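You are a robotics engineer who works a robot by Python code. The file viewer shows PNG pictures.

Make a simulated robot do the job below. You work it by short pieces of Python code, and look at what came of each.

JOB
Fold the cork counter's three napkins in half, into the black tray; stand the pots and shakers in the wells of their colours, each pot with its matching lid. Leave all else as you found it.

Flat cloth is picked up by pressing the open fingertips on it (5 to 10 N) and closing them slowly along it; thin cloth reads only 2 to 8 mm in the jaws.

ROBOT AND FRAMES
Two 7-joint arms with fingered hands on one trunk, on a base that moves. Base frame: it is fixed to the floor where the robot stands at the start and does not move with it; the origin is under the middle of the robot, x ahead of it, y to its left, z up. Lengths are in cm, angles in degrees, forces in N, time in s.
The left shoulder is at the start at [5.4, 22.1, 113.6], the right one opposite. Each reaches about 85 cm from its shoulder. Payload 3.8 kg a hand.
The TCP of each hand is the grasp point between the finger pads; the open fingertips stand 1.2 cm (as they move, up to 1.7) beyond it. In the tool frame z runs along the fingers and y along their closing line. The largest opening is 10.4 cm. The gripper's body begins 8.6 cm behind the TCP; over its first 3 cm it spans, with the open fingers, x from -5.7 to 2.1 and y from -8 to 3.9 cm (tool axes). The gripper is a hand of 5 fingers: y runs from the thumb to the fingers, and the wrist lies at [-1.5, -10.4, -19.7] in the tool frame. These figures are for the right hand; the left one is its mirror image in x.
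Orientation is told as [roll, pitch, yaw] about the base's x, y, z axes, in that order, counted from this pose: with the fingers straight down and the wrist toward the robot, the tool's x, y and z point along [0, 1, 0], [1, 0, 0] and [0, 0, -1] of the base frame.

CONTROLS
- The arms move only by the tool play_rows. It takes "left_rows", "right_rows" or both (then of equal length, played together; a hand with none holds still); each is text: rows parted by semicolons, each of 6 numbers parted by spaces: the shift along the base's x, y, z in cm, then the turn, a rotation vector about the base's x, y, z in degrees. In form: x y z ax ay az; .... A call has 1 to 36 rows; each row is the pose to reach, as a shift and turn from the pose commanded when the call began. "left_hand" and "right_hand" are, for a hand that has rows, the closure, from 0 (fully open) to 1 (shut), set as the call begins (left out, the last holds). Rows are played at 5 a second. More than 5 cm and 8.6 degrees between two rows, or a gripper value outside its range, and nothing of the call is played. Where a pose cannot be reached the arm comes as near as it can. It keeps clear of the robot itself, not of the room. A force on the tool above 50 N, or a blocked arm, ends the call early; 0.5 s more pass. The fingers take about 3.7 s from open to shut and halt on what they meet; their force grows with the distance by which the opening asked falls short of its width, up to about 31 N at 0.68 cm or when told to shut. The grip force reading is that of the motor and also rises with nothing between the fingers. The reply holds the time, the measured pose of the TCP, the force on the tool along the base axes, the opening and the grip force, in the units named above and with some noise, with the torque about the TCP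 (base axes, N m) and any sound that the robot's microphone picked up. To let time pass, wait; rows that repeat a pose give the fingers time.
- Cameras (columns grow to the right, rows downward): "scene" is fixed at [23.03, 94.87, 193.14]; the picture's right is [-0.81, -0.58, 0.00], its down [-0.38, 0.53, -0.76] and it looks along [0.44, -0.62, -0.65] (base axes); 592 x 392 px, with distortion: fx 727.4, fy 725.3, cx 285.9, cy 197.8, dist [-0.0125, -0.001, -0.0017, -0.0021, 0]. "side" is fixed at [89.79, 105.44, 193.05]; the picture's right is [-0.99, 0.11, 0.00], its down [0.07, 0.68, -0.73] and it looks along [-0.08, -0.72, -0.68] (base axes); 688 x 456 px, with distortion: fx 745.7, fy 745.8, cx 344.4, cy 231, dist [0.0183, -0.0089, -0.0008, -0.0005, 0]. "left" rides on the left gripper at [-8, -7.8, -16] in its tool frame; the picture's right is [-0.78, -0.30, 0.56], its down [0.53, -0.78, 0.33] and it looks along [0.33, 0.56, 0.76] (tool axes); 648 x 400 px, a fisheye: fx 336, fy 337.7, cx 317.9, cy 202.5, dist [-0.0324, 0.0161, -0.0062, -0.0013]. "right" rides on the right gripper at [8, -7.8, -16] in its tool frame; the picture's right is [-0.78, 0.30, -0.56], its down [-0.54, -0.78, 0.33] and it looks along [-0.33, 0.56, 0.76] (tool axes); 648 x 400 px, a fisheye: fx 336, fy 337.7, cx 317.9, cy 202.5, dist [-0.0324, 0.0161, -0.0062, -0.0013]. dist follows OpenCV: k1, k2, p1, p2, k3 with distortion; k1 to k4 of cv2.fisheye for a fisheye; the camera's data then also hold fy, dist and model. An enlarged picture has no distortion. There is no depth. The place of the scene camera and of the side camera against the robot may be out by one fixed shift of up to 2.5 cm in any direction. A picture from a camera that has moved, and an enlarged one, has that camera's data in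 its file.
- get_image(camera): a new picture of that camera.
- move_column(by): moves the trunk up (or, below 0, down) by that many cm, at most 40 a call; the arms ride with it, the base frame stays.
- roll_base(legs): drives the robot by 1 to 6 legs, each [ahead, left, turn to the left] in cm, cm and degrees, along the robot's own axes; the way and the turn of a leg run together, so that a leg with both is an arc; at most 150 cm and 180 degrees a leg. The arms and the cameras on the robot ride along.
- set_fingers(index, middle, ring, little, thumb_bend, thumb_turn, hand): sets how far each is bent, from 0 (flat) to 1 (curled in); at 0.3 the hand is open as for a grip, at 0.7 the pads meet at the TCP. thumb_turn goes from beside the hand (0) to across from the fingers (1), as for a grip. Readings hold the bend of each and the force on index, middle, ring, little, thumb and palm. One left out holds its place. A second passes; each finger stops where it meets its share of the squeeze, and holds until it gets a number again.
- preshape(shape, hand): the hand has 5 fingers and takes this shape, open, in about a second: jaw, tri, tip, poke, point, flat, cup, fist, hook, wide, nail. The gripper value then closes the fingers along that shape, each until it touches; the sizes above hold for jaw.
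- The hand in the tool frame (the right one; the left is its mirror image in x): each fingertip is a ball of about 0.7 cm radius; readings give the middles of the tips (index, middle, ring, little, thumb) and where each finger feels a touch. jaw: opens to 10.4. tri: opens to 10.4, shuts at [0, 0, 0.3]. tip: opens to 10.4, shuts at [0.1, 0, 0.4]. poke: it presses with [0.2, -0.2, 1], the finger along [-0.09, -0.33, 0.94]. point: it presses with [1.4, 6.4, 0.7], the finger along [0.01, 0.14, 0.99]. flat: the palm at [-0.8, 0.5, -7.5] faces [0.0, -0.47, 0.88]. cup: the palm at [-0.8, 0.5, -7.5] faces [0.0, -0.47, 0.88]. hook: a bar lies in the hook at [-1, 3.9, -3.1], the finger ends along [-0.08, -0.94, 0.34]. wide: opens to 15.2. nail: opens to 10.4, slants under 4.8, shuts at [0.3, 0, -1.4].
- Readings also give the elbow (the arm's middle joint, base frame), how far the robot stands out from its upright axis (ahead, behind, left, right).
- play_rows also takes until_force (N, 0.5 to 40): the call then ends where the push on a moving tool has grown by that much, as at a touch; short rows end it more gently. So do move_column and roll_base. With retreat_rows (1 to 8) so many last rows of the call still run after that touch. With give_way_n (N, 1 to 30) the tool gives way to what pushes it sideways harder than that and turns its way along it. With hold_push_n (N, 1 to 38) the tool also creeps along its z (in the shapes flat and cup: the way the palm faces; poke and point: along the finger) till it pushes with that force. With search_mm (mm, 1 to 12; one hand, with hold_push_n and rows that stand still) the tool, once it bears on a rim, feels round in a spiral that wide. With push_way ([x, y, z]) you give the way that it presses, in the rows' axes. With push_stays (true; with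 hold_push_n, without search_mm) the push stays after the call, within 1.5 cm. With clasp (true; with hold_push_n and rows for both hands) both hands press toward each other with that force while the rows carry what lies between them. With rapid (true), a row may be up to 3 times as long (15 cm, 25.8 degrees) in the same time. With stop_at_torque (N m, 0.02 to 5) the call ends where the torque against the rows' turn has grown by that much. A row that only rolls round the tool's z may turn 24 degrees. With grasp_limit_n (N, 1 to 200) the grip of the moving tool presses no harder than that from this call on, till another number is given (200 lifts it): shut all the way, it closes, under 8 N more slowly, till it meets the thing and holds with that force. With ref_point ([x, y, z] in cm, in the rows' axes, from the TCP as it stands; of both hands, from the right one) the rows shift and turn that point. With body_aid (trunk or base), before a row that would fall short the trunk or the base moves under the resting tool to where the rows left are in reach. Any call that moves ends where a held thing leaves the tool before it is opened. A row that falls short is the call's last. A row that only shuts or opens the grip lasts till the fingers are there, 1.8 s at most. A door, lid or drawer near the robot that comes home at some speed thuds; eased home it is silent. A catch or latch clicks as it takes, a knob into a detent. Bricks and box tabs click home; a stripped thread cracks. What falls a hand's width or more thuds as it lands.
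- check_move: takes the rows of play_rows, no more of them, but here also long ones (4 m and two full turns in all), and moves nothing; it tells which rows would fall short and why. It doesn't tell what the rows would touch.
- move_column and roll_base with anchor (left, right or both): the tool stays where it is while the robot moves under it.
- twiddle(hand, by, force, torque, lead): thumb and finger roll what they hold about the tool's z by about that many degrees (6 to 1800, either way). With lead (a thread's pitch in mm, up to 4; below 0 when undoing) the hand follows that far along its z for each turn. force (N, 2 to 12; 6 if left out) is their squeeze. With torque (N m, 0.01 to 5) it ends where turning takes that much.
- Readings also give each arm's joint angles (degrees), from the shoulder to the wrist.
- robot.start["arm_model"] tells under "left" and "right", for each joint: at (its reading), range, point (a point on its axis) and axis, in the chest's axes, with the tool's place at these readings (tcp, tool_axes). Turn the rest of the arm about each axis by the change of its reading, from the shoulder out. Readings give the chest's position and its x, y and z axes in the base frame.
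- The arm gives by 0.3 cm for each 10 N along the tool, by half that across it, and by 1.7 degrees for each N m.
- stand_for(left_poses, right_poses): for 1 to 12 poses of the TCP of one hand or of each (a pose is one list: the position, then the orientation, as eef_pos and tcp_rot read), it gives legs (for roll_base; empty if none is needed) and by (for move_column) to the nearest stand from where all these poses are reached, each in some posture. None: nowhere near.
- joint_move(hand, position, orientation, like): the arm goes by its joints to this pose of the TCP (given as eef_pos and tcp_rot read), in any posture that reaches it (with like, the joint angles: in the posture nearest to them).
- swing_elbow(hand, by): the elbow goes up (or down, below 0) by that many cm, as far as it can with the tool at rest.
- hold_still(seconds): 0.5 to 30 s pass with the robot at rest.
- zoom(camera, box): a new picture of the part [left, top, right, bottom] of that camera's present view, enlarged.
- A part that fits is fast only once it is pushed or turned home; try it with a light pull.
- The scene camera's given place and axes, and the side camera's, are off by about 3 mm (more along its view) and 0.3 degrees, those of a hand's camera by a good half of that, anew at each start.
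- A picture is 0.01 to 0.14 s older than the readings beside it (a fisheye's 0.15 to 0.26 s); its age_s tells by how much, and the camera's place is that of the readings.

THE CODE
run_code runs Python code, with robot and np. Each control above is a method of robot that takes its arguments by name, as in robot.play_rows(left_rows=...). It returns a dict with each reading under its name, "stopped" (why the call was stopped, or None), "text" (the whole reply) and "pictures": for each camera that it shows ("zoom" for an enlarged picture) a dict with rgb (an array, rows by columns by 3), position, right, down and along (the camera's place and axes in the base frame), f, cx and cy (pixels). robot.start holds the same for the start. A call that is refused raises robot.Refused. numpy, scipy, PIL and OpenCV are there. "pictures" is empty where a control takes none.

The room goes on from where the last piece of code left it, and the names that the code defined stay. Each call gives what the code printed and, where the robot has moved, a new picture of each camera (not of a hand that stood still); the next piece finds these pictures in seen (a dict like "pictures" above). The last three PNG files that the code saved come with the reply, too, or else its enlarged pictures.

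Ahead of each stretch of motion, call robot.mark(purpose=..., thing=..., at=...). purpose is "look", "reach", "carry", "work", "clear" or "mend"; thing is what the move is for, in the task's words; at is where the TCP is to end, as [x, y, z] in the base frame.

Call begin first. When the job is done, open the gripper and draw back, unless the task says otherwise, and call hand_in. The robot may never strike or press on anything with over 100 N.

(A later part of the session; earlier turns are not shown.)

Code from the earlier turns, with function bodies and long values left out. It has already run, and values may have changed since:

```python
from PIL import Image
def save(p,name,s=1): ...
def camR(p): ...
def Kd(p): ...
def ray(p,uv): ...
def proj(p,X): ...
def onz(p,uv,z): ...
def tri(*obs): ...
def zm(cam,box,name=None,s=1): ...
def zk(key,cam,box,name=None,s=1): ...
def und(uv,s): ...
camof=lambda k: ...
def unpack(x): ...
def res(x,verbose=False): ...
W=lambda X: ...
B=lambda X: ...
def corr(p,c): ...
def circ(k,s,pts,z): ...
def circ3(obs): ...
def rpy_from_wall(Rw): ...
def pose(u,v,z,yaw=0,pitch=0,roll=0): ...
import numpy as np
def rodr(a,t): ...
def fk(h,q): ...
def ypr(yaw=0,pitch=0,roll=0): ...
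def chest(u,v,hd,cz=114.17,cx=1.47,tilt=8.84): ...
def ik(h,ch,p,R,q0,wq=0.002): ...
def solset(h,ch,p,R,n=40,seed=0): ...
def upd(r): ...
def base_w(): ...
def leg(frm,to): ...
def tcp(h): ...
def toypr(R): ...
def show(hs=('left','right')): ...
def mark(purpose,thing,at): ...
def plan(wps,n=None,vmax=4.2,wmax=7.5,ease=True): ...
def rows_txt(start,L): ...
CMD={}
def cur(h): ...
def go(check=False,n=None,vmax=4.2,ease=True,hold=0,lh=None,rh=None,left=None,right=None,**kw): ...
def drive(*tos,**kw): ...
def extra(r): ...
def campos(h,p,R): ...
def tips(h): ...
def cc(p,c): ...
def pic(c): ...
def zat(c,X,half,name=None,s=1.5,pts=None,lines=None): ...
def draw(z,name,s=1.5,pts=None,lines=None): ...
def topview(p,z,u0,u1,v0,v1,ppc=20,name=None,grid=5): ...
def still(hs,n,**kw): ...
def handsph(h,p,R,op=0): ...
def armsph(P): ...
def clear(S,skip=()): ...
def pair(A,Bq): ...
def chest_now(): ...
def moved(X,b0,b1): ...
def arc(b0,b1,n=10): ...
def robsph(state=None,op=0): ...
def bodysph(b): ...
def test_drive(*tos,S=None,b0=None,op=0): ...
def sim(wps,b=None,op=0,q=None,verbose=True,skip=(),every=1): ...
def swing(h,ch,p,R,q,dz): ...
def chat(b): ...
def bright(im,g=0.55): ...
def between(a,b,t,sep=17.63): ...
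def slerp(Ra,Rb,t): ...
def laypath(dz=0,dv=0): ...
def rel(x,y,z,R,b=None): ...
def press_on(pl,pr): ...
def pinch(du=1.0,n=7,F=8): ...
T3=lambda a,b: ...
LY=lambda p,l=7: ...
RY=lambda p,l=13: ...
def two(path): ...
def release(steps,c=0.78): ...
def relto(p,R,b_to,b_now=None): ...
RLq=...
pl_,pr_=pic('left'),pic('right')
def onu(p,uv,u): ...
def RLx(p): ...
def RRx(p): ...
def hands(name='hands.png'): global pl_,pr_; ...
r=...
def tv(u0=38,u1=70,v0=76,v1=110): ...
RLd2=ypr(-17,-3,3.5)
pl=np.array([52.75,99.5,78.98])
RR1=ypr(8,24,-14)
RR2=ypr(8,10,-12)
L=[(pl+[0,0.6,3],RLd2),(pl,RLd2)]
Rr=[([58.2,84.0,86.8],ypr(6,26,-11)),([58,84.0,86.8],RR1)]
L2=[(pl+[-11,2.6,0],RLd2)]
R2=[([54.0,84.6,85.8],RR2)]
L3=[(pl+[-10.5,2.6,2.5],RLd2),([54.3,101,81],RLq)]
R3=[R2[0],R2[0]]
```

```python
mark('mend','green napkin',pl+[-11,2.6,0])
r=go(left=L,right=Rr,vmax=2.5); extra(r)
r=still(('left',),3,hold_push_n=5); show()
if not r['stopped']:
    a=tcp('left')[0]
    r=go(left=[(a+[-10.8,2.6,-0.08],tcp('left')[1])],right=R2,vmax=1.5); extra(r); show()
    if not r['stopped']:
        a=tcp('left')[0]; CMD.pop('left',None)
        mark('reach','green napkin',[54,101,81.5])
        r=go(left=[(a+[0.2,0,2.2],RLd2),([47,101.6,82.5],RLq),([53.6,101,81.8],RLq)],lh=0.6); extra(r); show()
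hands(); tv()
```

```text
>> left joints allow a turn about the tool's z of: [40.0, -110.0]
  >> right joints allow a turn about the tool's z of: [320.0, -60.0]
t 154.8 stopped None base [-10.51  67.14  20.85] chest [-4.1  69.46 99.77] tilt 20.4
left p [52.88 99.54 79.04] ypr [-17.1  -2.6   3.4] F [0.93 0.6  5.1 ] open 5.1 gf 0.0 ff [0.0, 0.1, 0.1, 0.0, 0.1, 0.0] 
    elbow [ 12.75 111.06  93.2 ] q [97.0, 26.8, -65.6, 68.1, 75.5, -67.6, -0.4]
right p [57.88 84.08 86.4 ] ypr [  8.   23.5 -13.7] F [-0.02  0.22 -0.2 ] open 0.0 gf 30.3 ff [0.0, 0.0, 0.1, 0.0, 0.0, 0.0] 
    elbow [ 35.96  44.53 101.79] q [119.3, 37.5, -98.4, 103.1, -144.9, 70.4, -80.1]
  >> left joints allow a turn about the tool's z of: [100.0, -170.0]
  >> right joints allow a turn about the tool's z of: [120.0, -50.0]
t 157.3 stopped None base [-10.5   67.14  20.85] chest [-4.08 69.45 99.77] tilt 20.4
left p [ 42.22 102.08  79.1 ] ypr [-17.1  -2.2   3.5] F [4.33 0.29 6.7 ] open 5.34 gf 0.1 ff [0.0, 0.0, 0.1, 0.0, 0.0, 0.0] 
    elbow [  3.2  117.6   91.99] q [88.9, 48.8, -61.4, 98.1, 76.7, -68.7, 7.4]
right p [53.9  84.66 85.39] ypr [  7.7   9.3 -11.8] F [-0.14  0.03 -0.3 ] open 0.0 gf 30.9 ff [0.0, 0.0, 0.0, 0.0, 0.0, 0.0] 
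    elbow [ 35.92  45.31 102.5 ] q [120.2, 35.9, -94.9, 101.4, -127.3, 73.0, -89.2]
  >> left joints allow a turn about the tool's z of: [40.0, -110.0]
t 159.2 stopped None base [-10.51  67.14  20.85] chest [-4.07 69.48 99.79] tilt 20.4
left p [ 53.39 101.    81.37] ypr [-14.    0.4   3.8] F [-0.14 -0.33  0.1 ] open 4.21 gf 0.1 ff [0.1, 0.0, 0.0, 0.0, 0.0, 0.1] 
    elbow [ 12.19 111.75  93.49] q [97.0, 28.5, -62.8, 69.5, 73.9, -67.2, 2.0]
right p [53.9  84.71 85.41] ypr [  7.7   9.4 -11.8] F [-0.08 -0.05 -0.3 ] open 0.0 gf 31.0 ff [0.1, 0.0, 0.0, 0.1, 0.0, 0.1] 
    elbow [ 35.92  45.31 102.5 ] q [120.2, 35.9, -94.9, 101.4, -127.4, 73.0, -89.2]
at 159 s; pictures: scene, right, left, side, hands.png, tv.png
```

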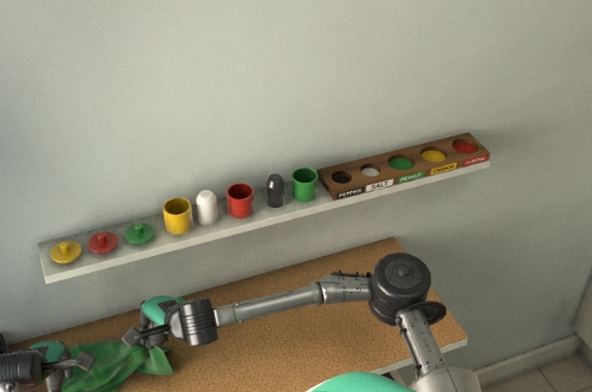

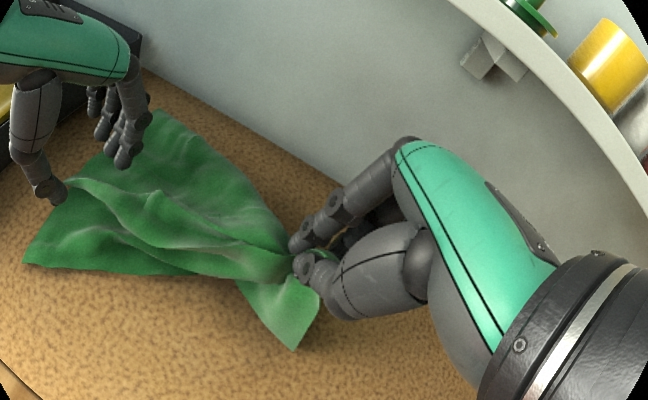

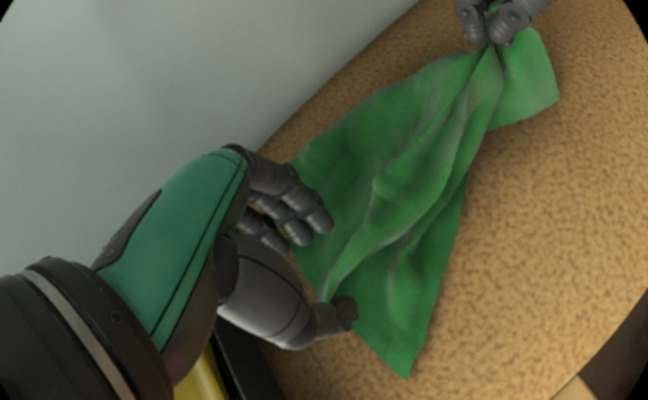

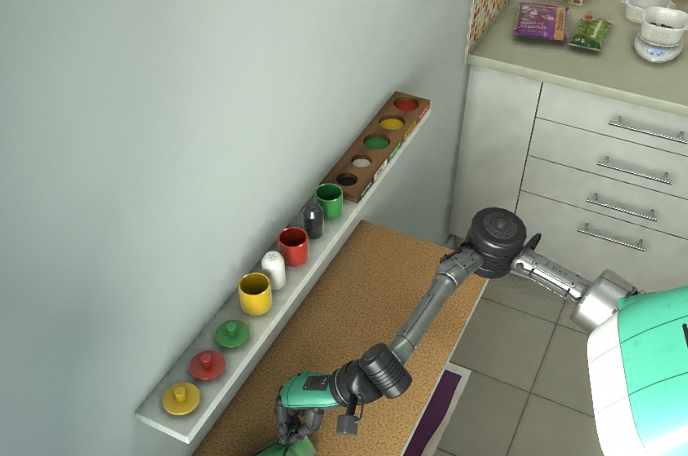

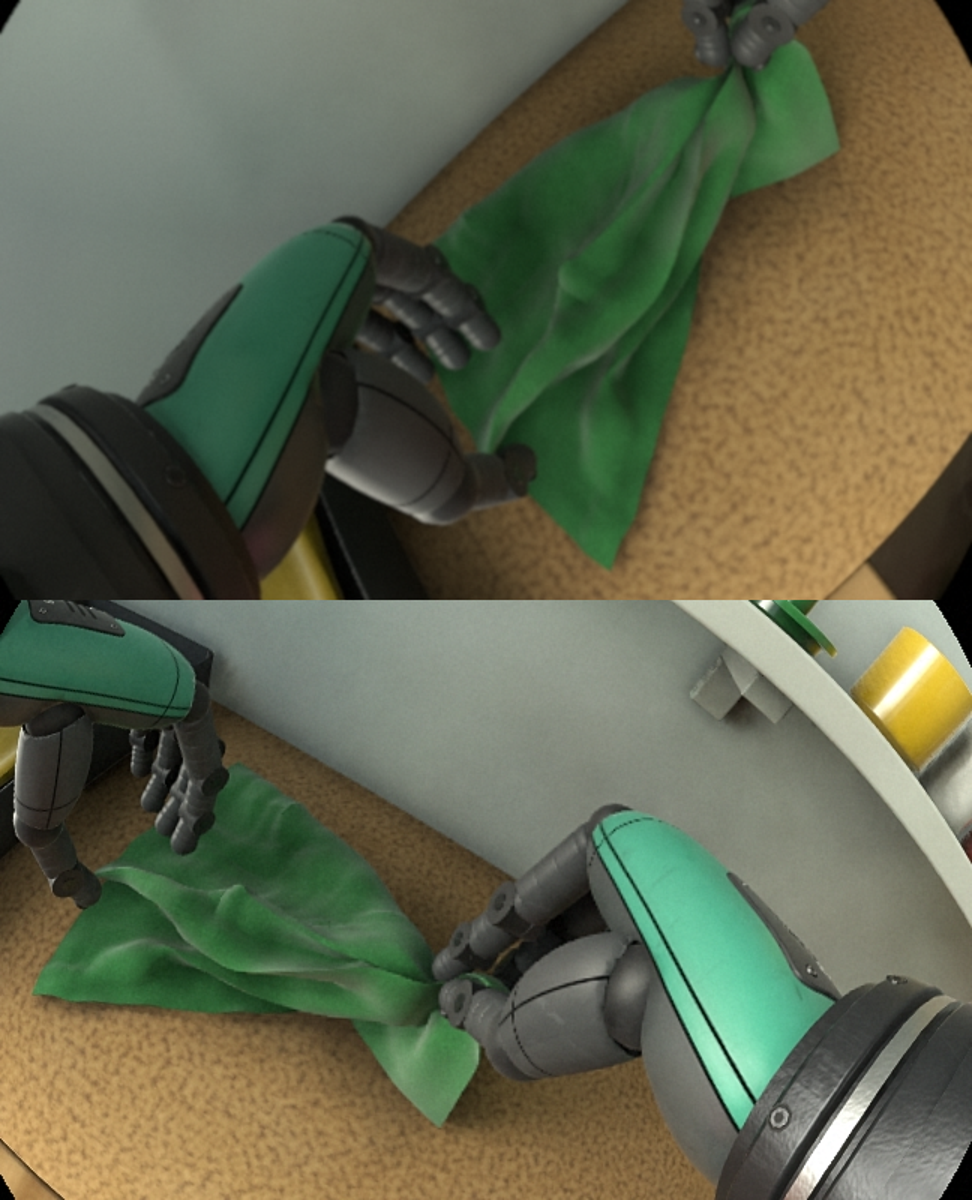

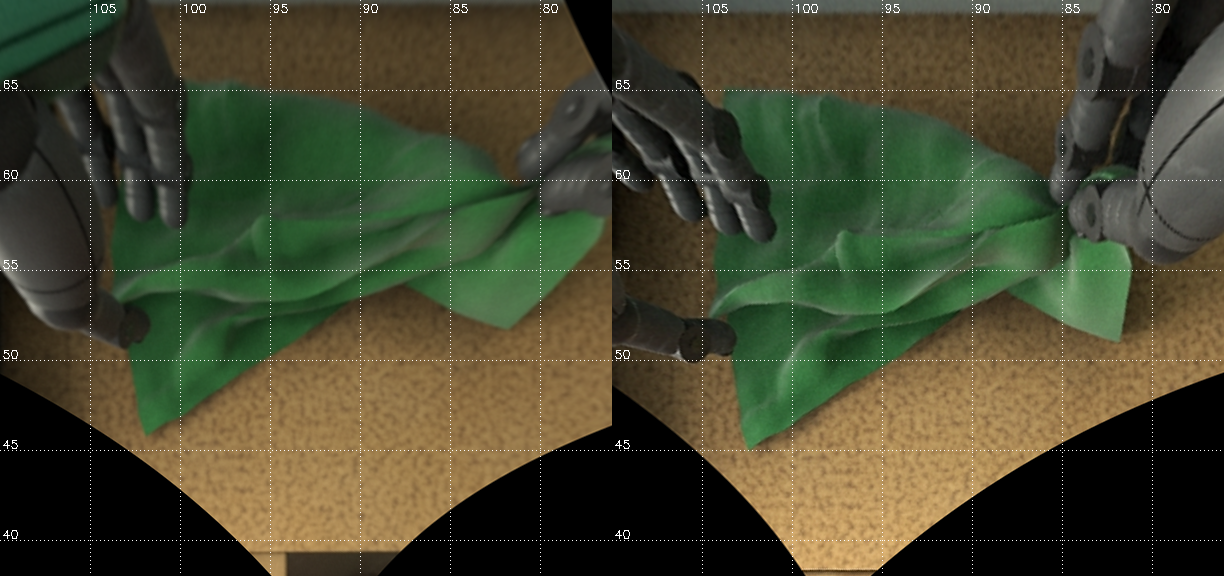

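```python
zl=zat('left',[53,101,79],9,'z1.png',s=1.5)
zr=zat('right',[54,101,79],11,'z2.png',s=1.5)
print(tri((pl_,(612/1.5,568/1.5)),(pr_,(35/1.5,394/1.5))), onz(pr_,(236/1.5,163/1.5),78.2))
zs=zat('scene',[54,98,79],10,'z3.png',s=1.5)
```

```text
(array([ 45.33, 101.35,  79.66]), [0.35, 0.35]) [ 64.88 103.71  78.2 ]
at 159 s; pictures: z1.png, z2.png, z3.png
```

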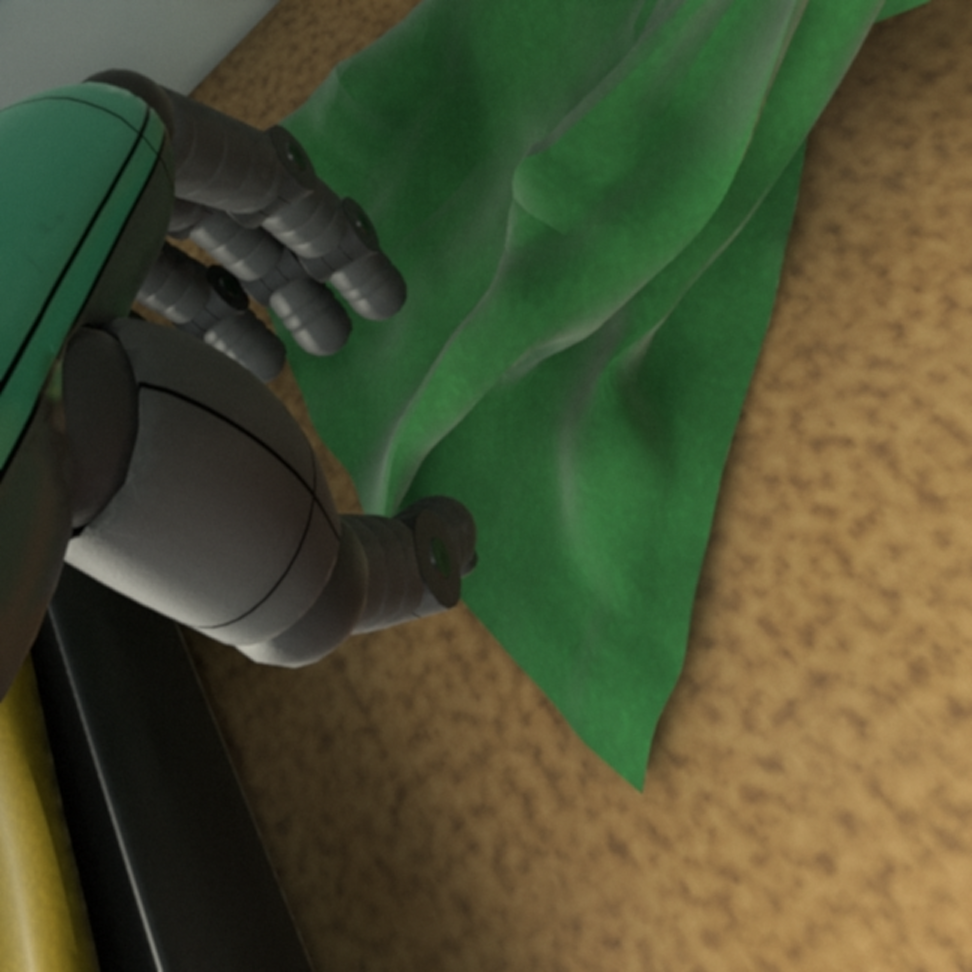

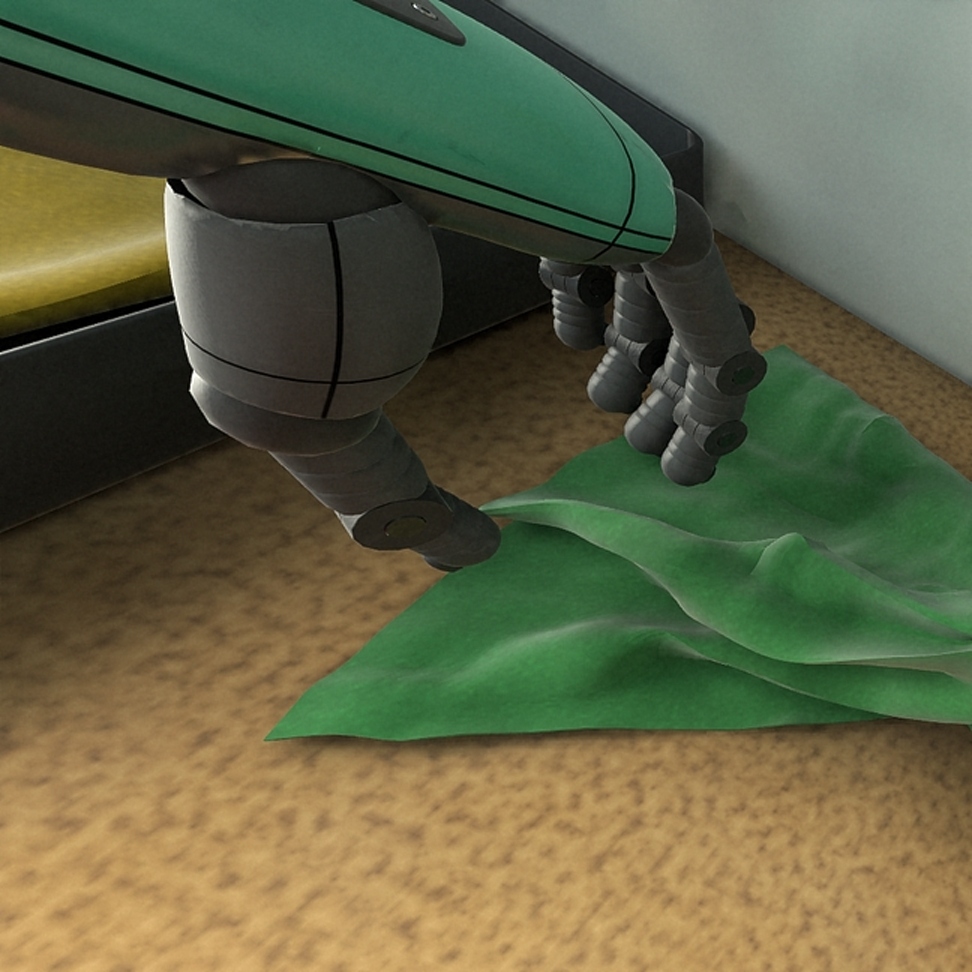

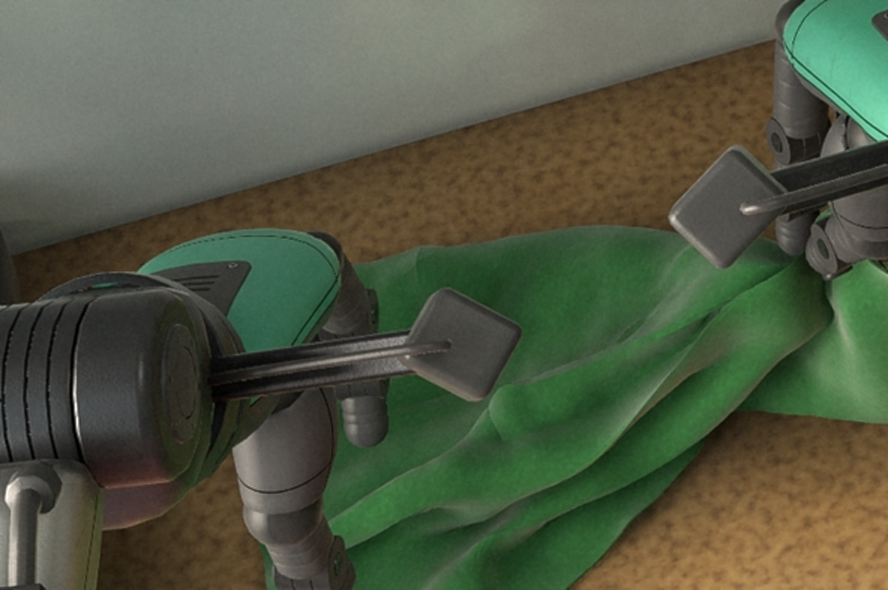

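```python
RLs=ypr(-14,1.5,3.5)
pl=np.array([53.1,99.9,78.95])
R2=[([52.6,85.2,84.5],ypr(8,8,-13))]
q,_=sim({'left':[(pl+[0,0,2.3],RLs),(pl,RLs)],'right':R2*2},every=2,op=0.5)
mark('mend','green napkin',pl)
r=go(left=[(pl+[0,0,2.5],RLs)],right=R2,lh=0.45,n=3,hold=1); extra(r)
r=go(left=[(pl,RLs)],n=2)
r=still(('left',),3,hold_push_n=6); show(['left']); print(tips('left'))
if not r['stopped']:
    d=RLs@np.array([1,0,0]); print(d)
    fw=np.array([np.cos(np.radians(-14)),np.sin(np.radians(-14)),0]); n=7
    rows='; '.join('%.3f %.3f %.3f 0 0 0'%tuple(B(-fw*2.1*(i+1)/n)) for i in range(n))
    r=upd(robot.play_rows(left_rows=rows,left_hand=0.05,hold_push_n=6)); CMD.pop('left',None); extra(r); show(['left']); print(tips('left'))
hands(); tv()
```

```text
l [ 53. 100.  81.] e0.0 H(2.2, 'counter', 4) A(11.4, 'table', 0) el[ 12. 112.  93.]| r [53. 85. 85.] e0.0 H(5.8, 'counter', 8) A(17.6, 'shelf', 6) el[ 36.  45. 102.]| (3.8, (31, 31))
 l [ 53. 100.  80.] e0.0 H(0.7, 'counter', 4) A(10.6, 'table', 0) el[ 12. 112.  93.]| r [53. 85. 84.] e0.0 H(5.3, 'counter', 8) A(17.9, 'shelf', 6) el[ 36.  45. 102.]| (3.9, (31, 31))
 l [ 53. 100.  79.] e0.0 H(-0.2, 'counter', 4) A(10.2, 'table', 0) el[ 11. 112.  92.]| r [53. 85. 84.] e0.0 H(5.3, 'counter', 8) A(17.9, 'shelf', 6) el[ 36.  45. 102.]| (4.5, (31, 31))
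{'left': array([ 94.,  30., -64.,  73.,  72., -64.,   4.]), 'right': array([ 119.,   36.,  -95.,  103., -127.,   73.,  -88.])}
  >> left joints allow a turn about the tool's z of: [50.0, -110.0]
  >> right joints allow a turn about the tool's z of: [120.0, -60.0]
t 161.8 stopped None base [-10.51  67.14  20.85] chest [-4.13 69.47 99.77] tilt 20.4
left p [52.91 99.91 78.82] ypr [-14.    0.8   3.7] F [-0.43  0.67  6.3 ] open 5.63 gf 0.1 ff [0.0, 0.3, 0.0, 0.0, 0.0, 0.1] 
    elbow [ 11.54 112.04  92.5 ] q [94.9, 29.7, -65.0, 72.7, 72.8, -63.9, 4.3]
[[ 56.26  98.42  78.55]
 [ 56.59 100.01  78.37]
 [ 57.11 101.67  78.67]
 [ 57.68 103.29  79.75]
 [ 49.31 100.78  78.51]]
[ 0.97 -0.24  0.03]
  >> left joints allow a turn about the tool's z of: [60.0, -120.0]
t 163.7 stopped None base [-10.5   67.14  20.85] chest [-4.08 69.44 99.77] tilt 20.4
left p [ 51.06 100.28  78.72] ypr [-14.1   1.1   3.7] F [ 4.14 -1.26  6.4 ] open 9.43 gf 0.0 ff [0.1, 0.1, 0.0, 0.0, 0.0, 0.0] 
    elbow [  9.87 113.49  91.99] q [93.2, 33.9, -64.4, 79.0, 72.6, -64.0, 6.2]
[[ 56.34  98.31  78.61]
 [ 56.93  99.91  78.44]
 [ 57.26 101.58  78.73]
 [ 57.11 103.19  80.22]
 [ 45.65 101.63  78.39]]
at 164 s; pictures: scene, right, left, side, hands.png, tv.png
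```

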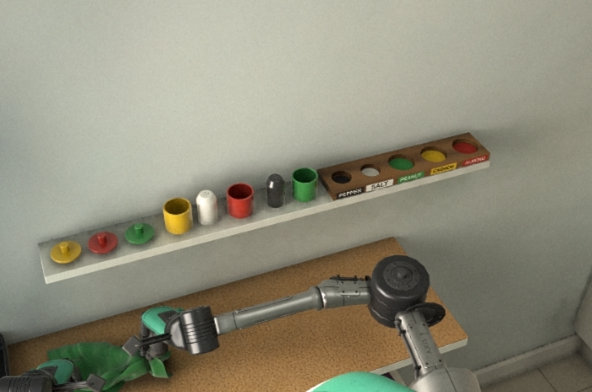

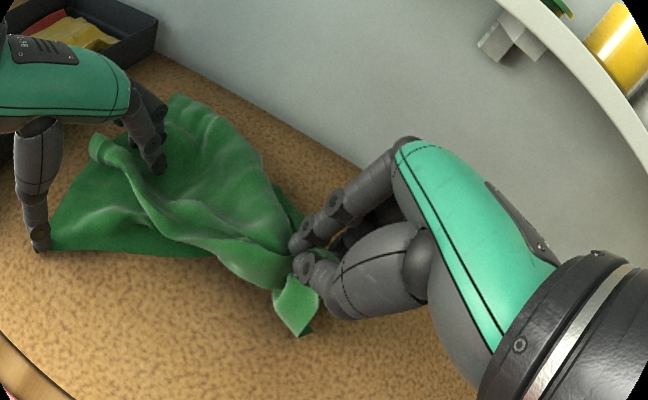

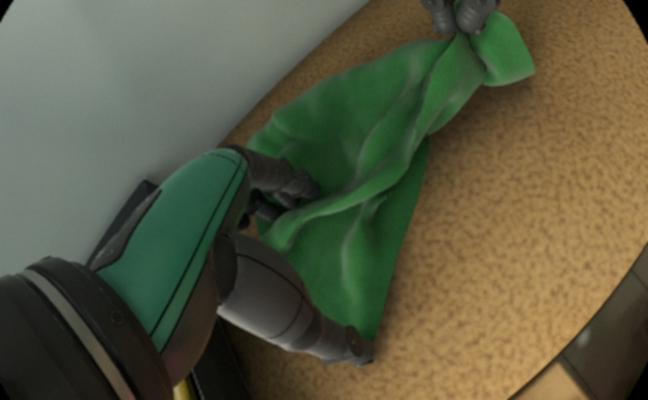

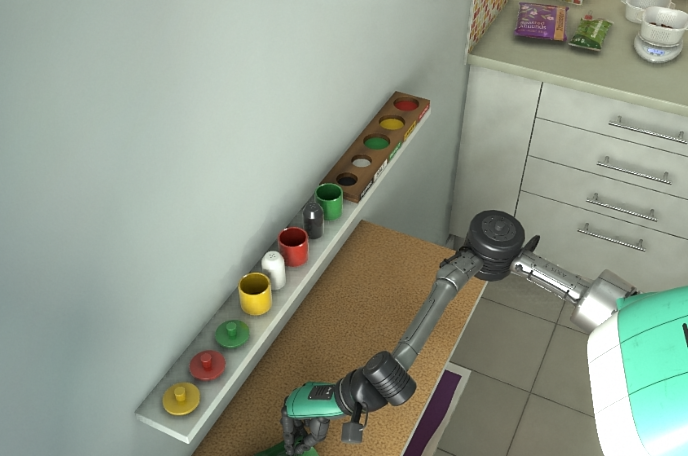

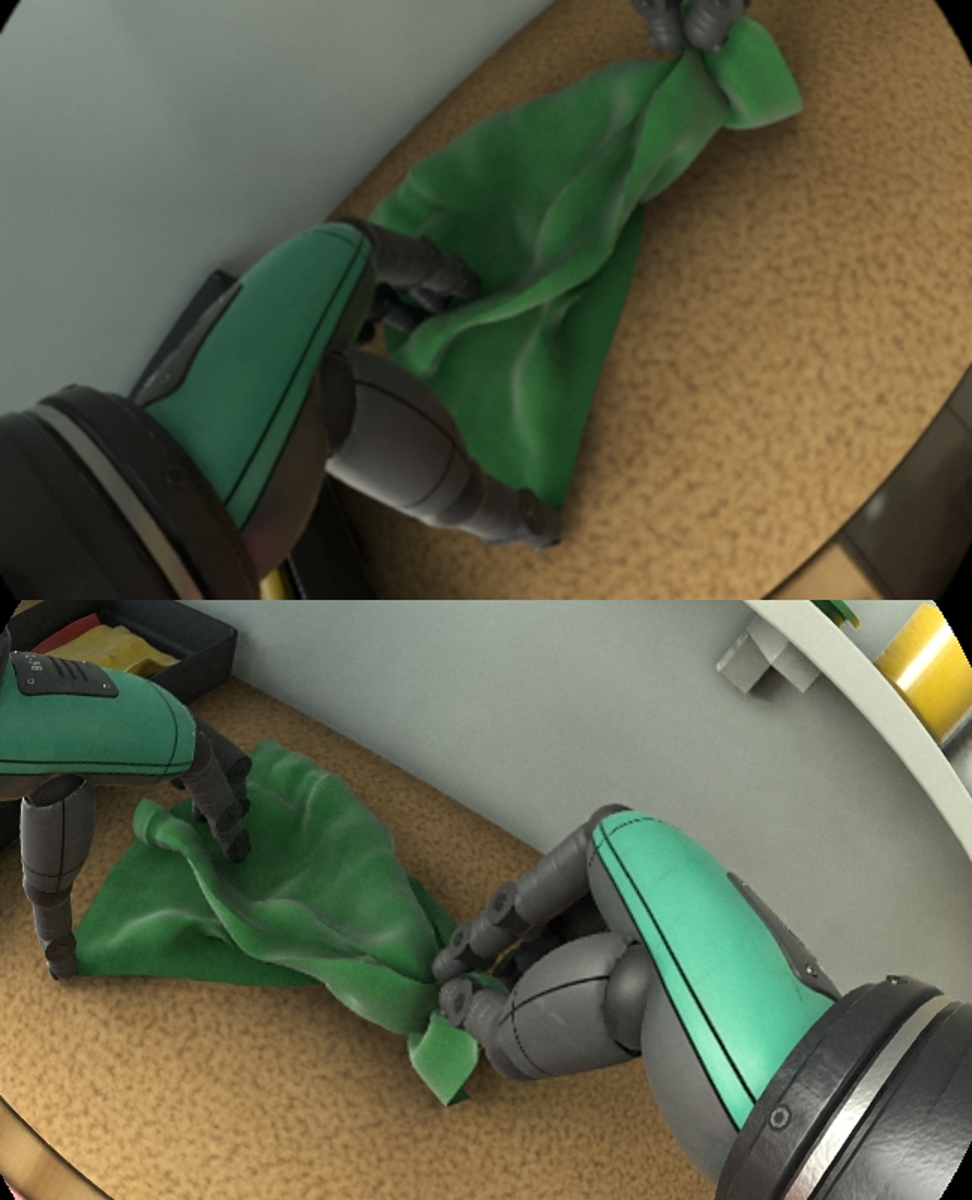

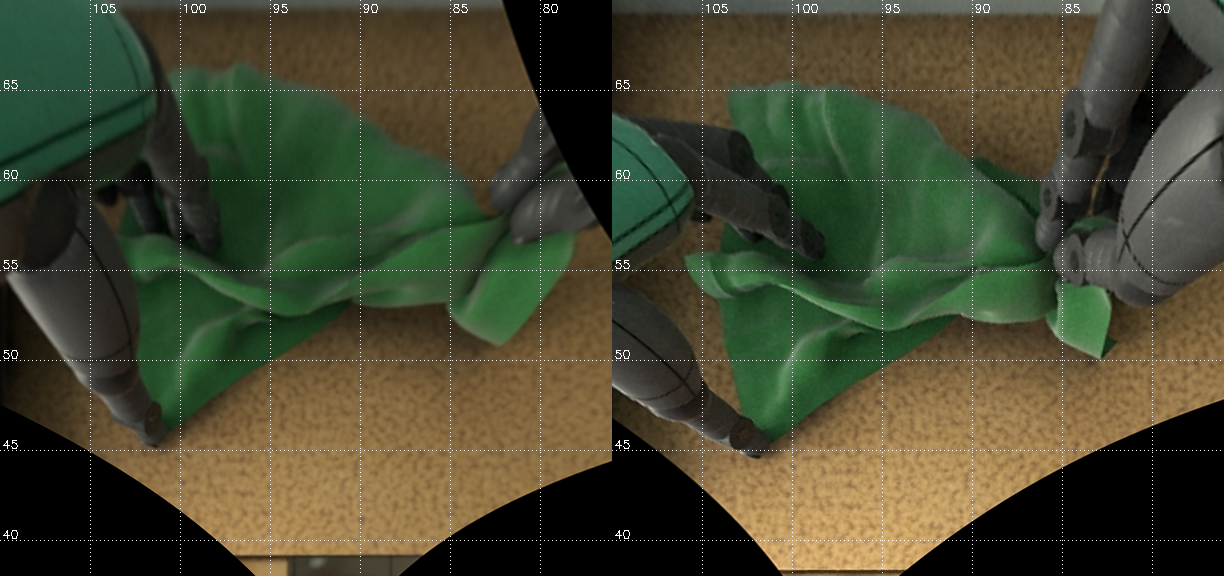

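```python
zl=zat('left',[54,101,79.5],6,'z1.png',s=1.5)
zr=zat('right',[54,101,79.5],7,'z2.png',s=1.5)
zs=zat('scene',[54,98,79],8,'z3.png',s=1.5)
```

```text
at 164 s; pictures: z1.png, z2.png, z3.png
```

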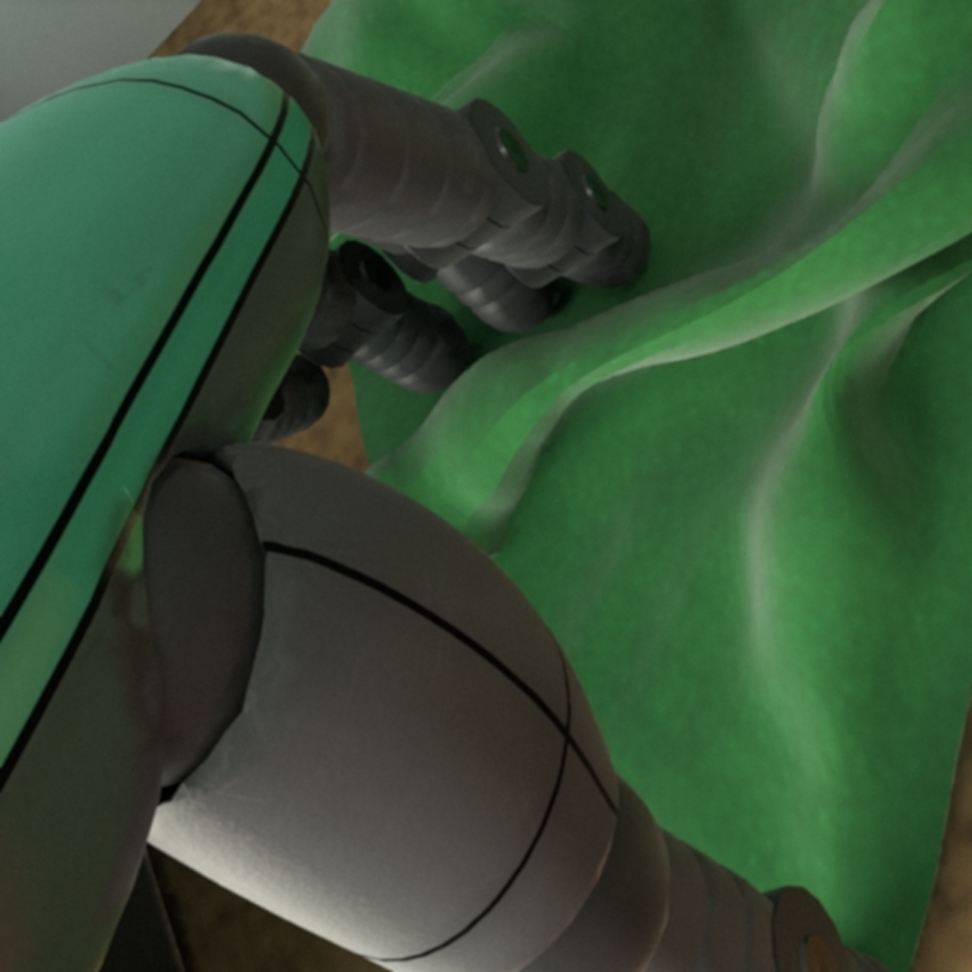

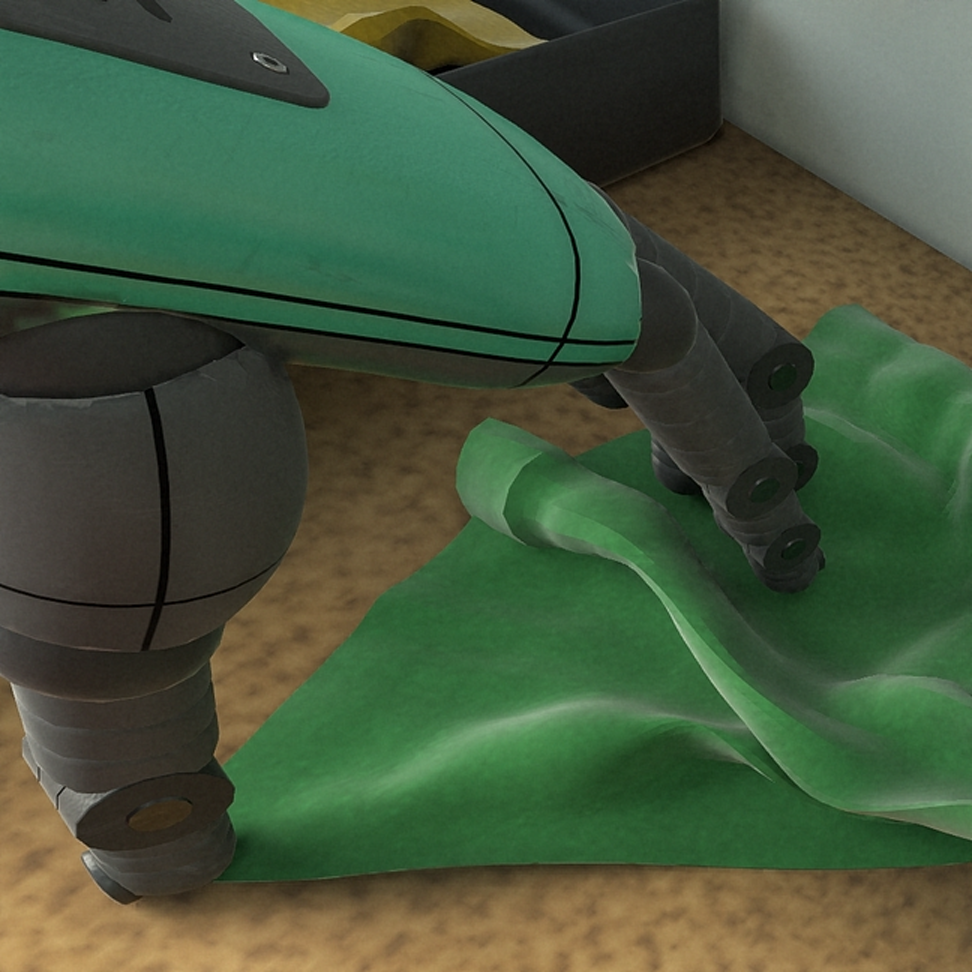

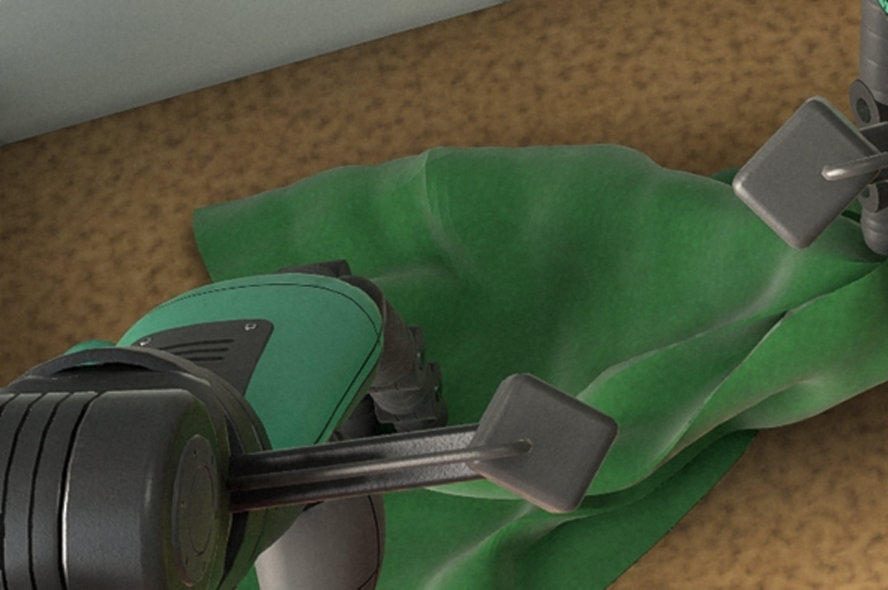

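```python
p0,R0=tcp('left'); T=tips('left'); mid=T[1].copy()
fw=np.array([np.cos(np.radians(-14)),np.sin(np.radians(-14)),0])
off0=R0.T@(mid-p0); print(off0)
def pose_for(pitch,dy):
    R=ypr(-14,pitch,3.6); o=off0-np.array([dy,0,0]); return (mid-R@o,R)
mark('reach','green napkin',pose_for(-2,3.1)[0])
seq=[pose_for(-2,0),pose_for(-5,0)]
r=upd(robot.play_rows(left_rows=rows_txt((p0,R0),seq))); extra(r); show(['left']); print(tips('left'))
n=11
seq2=[pose_for(-5+3*max(0,(i-5))/5,3.1*(i+1)/n) for i in range(n)]
r=upd(robot.play_rows(left_rows=rows_txt(seq[-1],seq2),left_hand=0.69,hold_push_n=5)); CMD.pop('left',None); extra(r); show(['left']); print(tips('left'))
hands(); tv(); zr=zat('right',[54,101,79.5],7,'z2.png',s=1.3)
```

```text
[ 5.78  1.09 -0.32]
  >> left joints allow a turn about the tool's z of: [50.0, -110.0]
t 164.6 stopped None base [-10.5   67.14  20.85] chest [-4.08 69.45 99.76] tilt 20.4
left p [ 51.14 100.29  79.29] ypr [-14.1  -4.2   3.5] F [ 4.22 -1.21  6.2 ] open 9.54 gf 0.0 ff [0.0, 0.3, 0.1, 0.0, 0.0, 0.0] 
    elbow [ 11.65 112.22  93.09] q [96.4, 30.0, -65.3, 73.2, 73.9, -69.9, 4.7]
[[ 56.38  98.3   78.66]
 [ 56.79  99.96  78.44]
 [ 57.32 101.56  78.78]
 [ 57.37 103.16  80.39]
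 [ 45.61 101.75  79.57]]
  >> left joints allow a turn about the tool's z of: [40.0, -100.0]
t 167.4 stopped None base [-10.51  67.14  20.85] chest [-4.09 69.46 99.77] tilt 20.4
left p [53.95 99.62 78.93] ypr [-13.9  -2.4   3.6] F [ 1.9  -0.56  5.  ] open 3.16 gf 0.1 ff [0.0, 0.0, 0.0, 0.0, 0.0, 0.0] 
    elbow [ 13.35 110.34  93.18] q [96.9, 24.9, -65.1, 65.7, 73.0, -67.2, 2.1]
[[ 55.99  98.42  78.45]
 [ 56.48 100.08  78.48]
 [ 56.97 101.79  78.66]
 [ 57.46 103.25  79.76]
 [ 51.71 100.13  78.74]]
at 167 s; pictures: scene, left, side, hands.png, tv.png, z2.png
```

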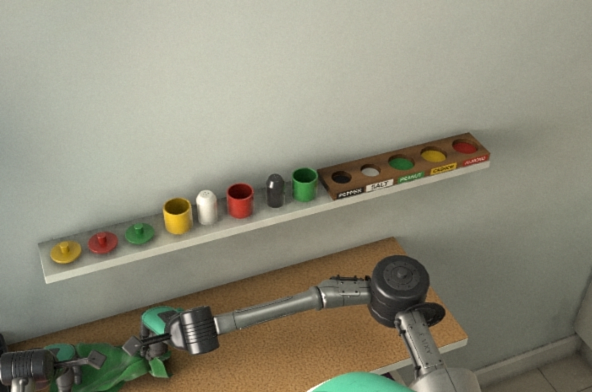

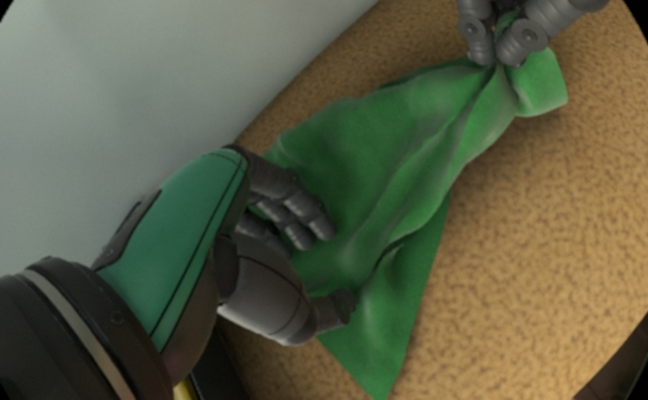

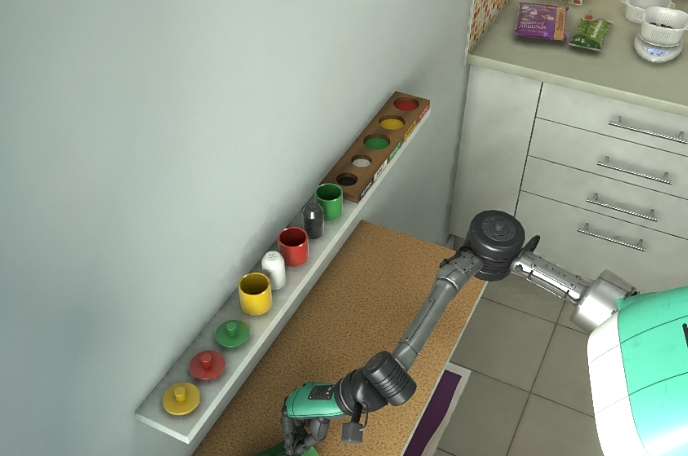

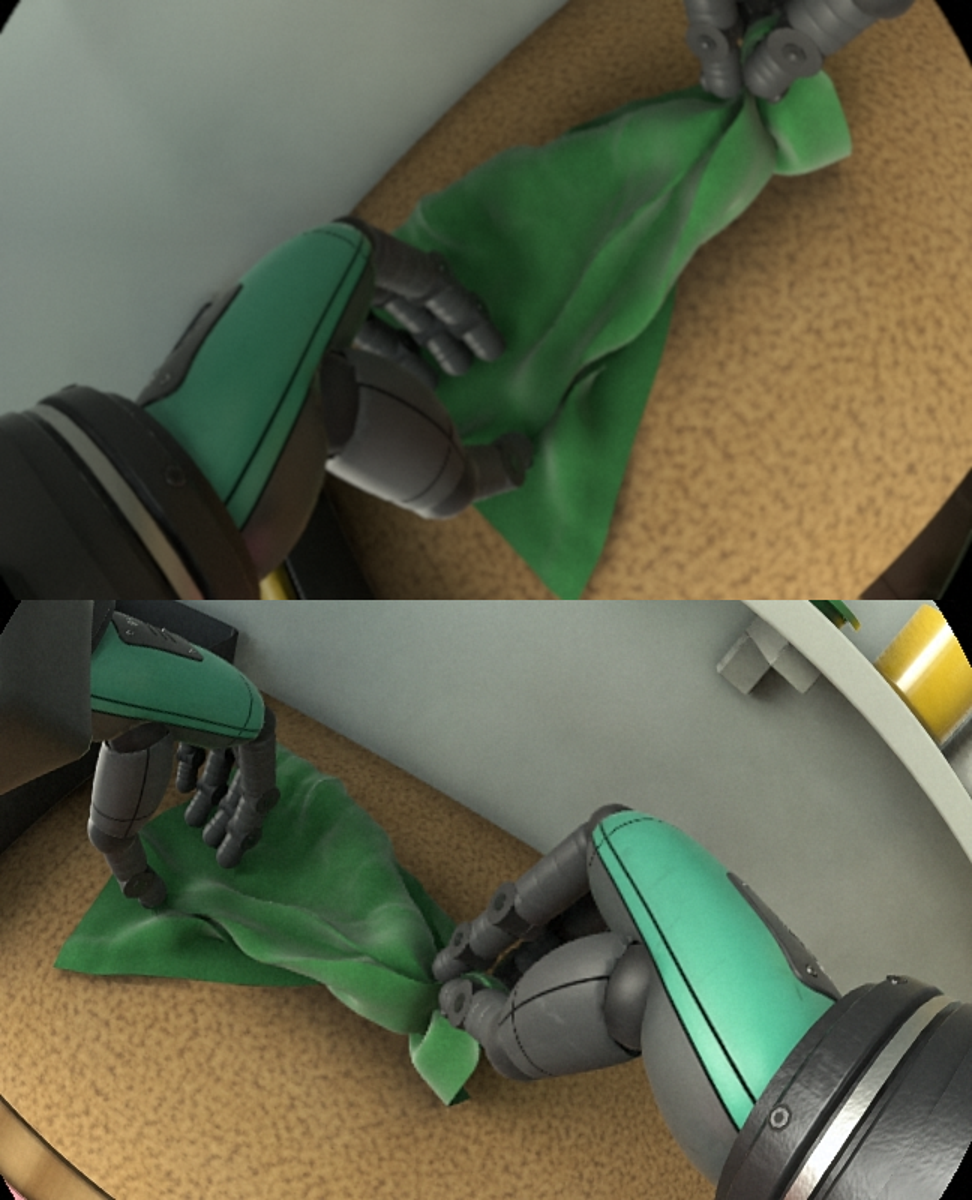

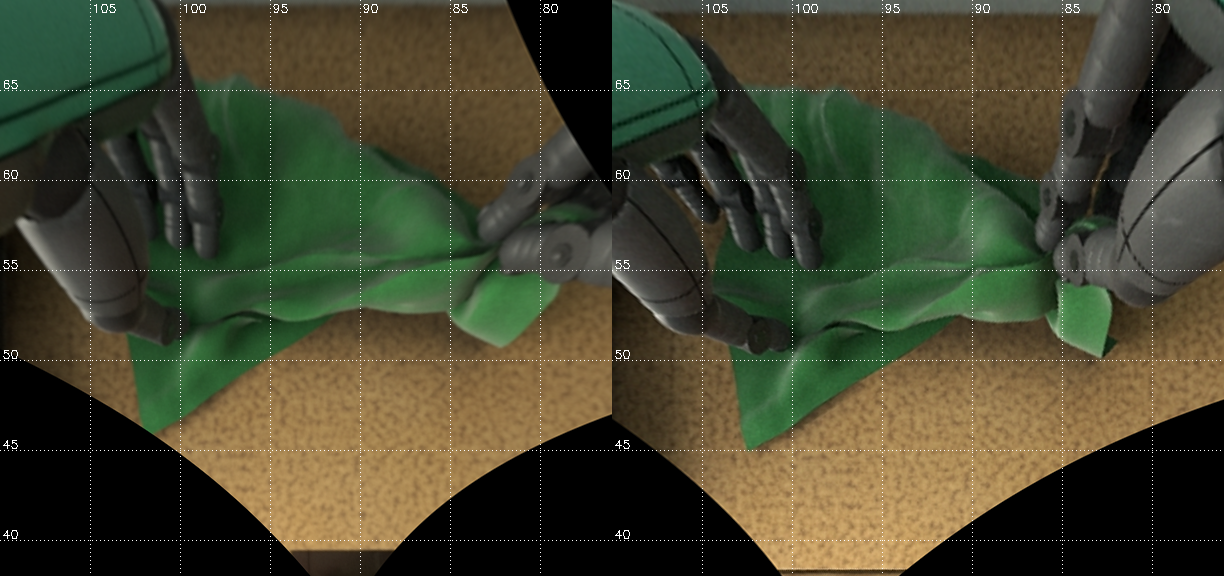

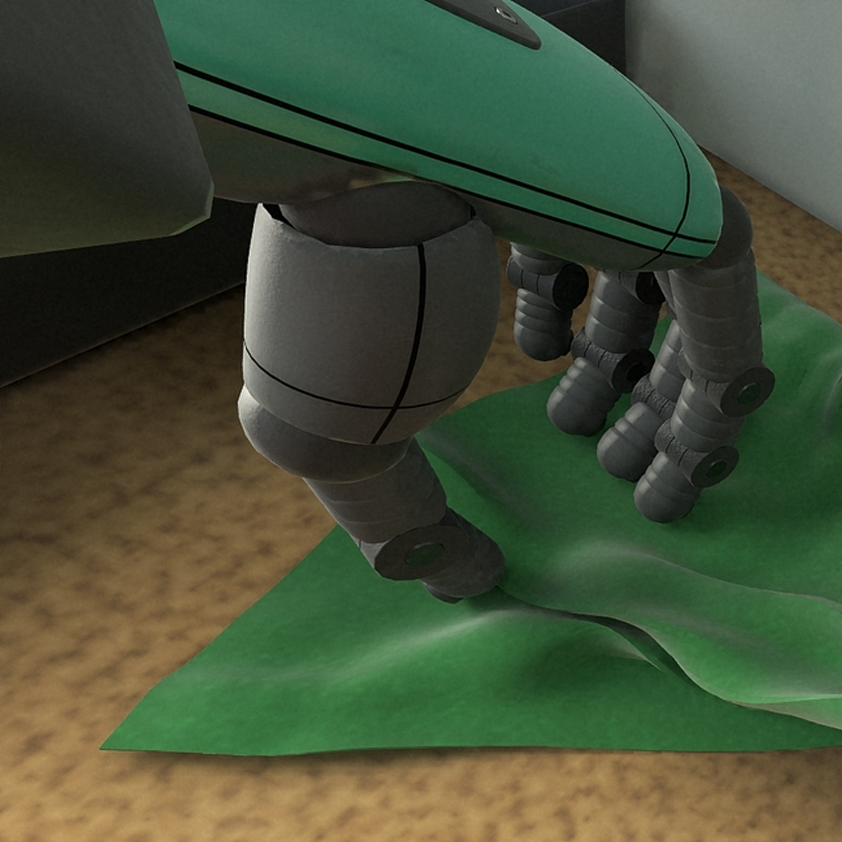

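```python
p0,R0=tcp('left')
mark('work','green napkin',p0)
R1=ypr(-14,0.3,3.6)
seq=[(p0+[0.1,0,-0.08],R1)]*3
r=upd(robot.play_rows(left_rows=rows_txt((p0,R0),seq),left_hand=0.84,hold_push_n=6)); CMD.pop('left',None); extra(r); show(['left']); print(tips('left'))
hands(); tv(); zr=zat('right',[54,101,79.5],6,'z2.png',s=1.3)
```

```text
>> left joints allow a turn about the tool's z of: [40.0, -100.0]
t 168.5 stopped None base [-10.52  67.14  20.95] chest [-4.09 69.5  99.76] tilt 20.4
left p [54.03 99.69 78.7 ] ypr [-14.2   0.1   3.7] F [0.76 0.49 3.5 ] open 1.83 gf 22.6 ff [0.1, 0.0, 0.0, 0.0, 0.0, 0.0] 
    elbow [ 12.64 110.98  92.59] q [95.5, 26.5, -64.5, 68.2, 72.5, -64.6, 2.5]
[[ 55.03  98.84  78.57]
 [ 55.76 100.35  78.41]
 [ 56.08 102.01  78.36]
 [ 56.66 103.49  79.72]
 [ 53.95  99.6   78.88]]
at 170 s; pictures: scene, left, side, hands.png, tv.png, z2.png
```

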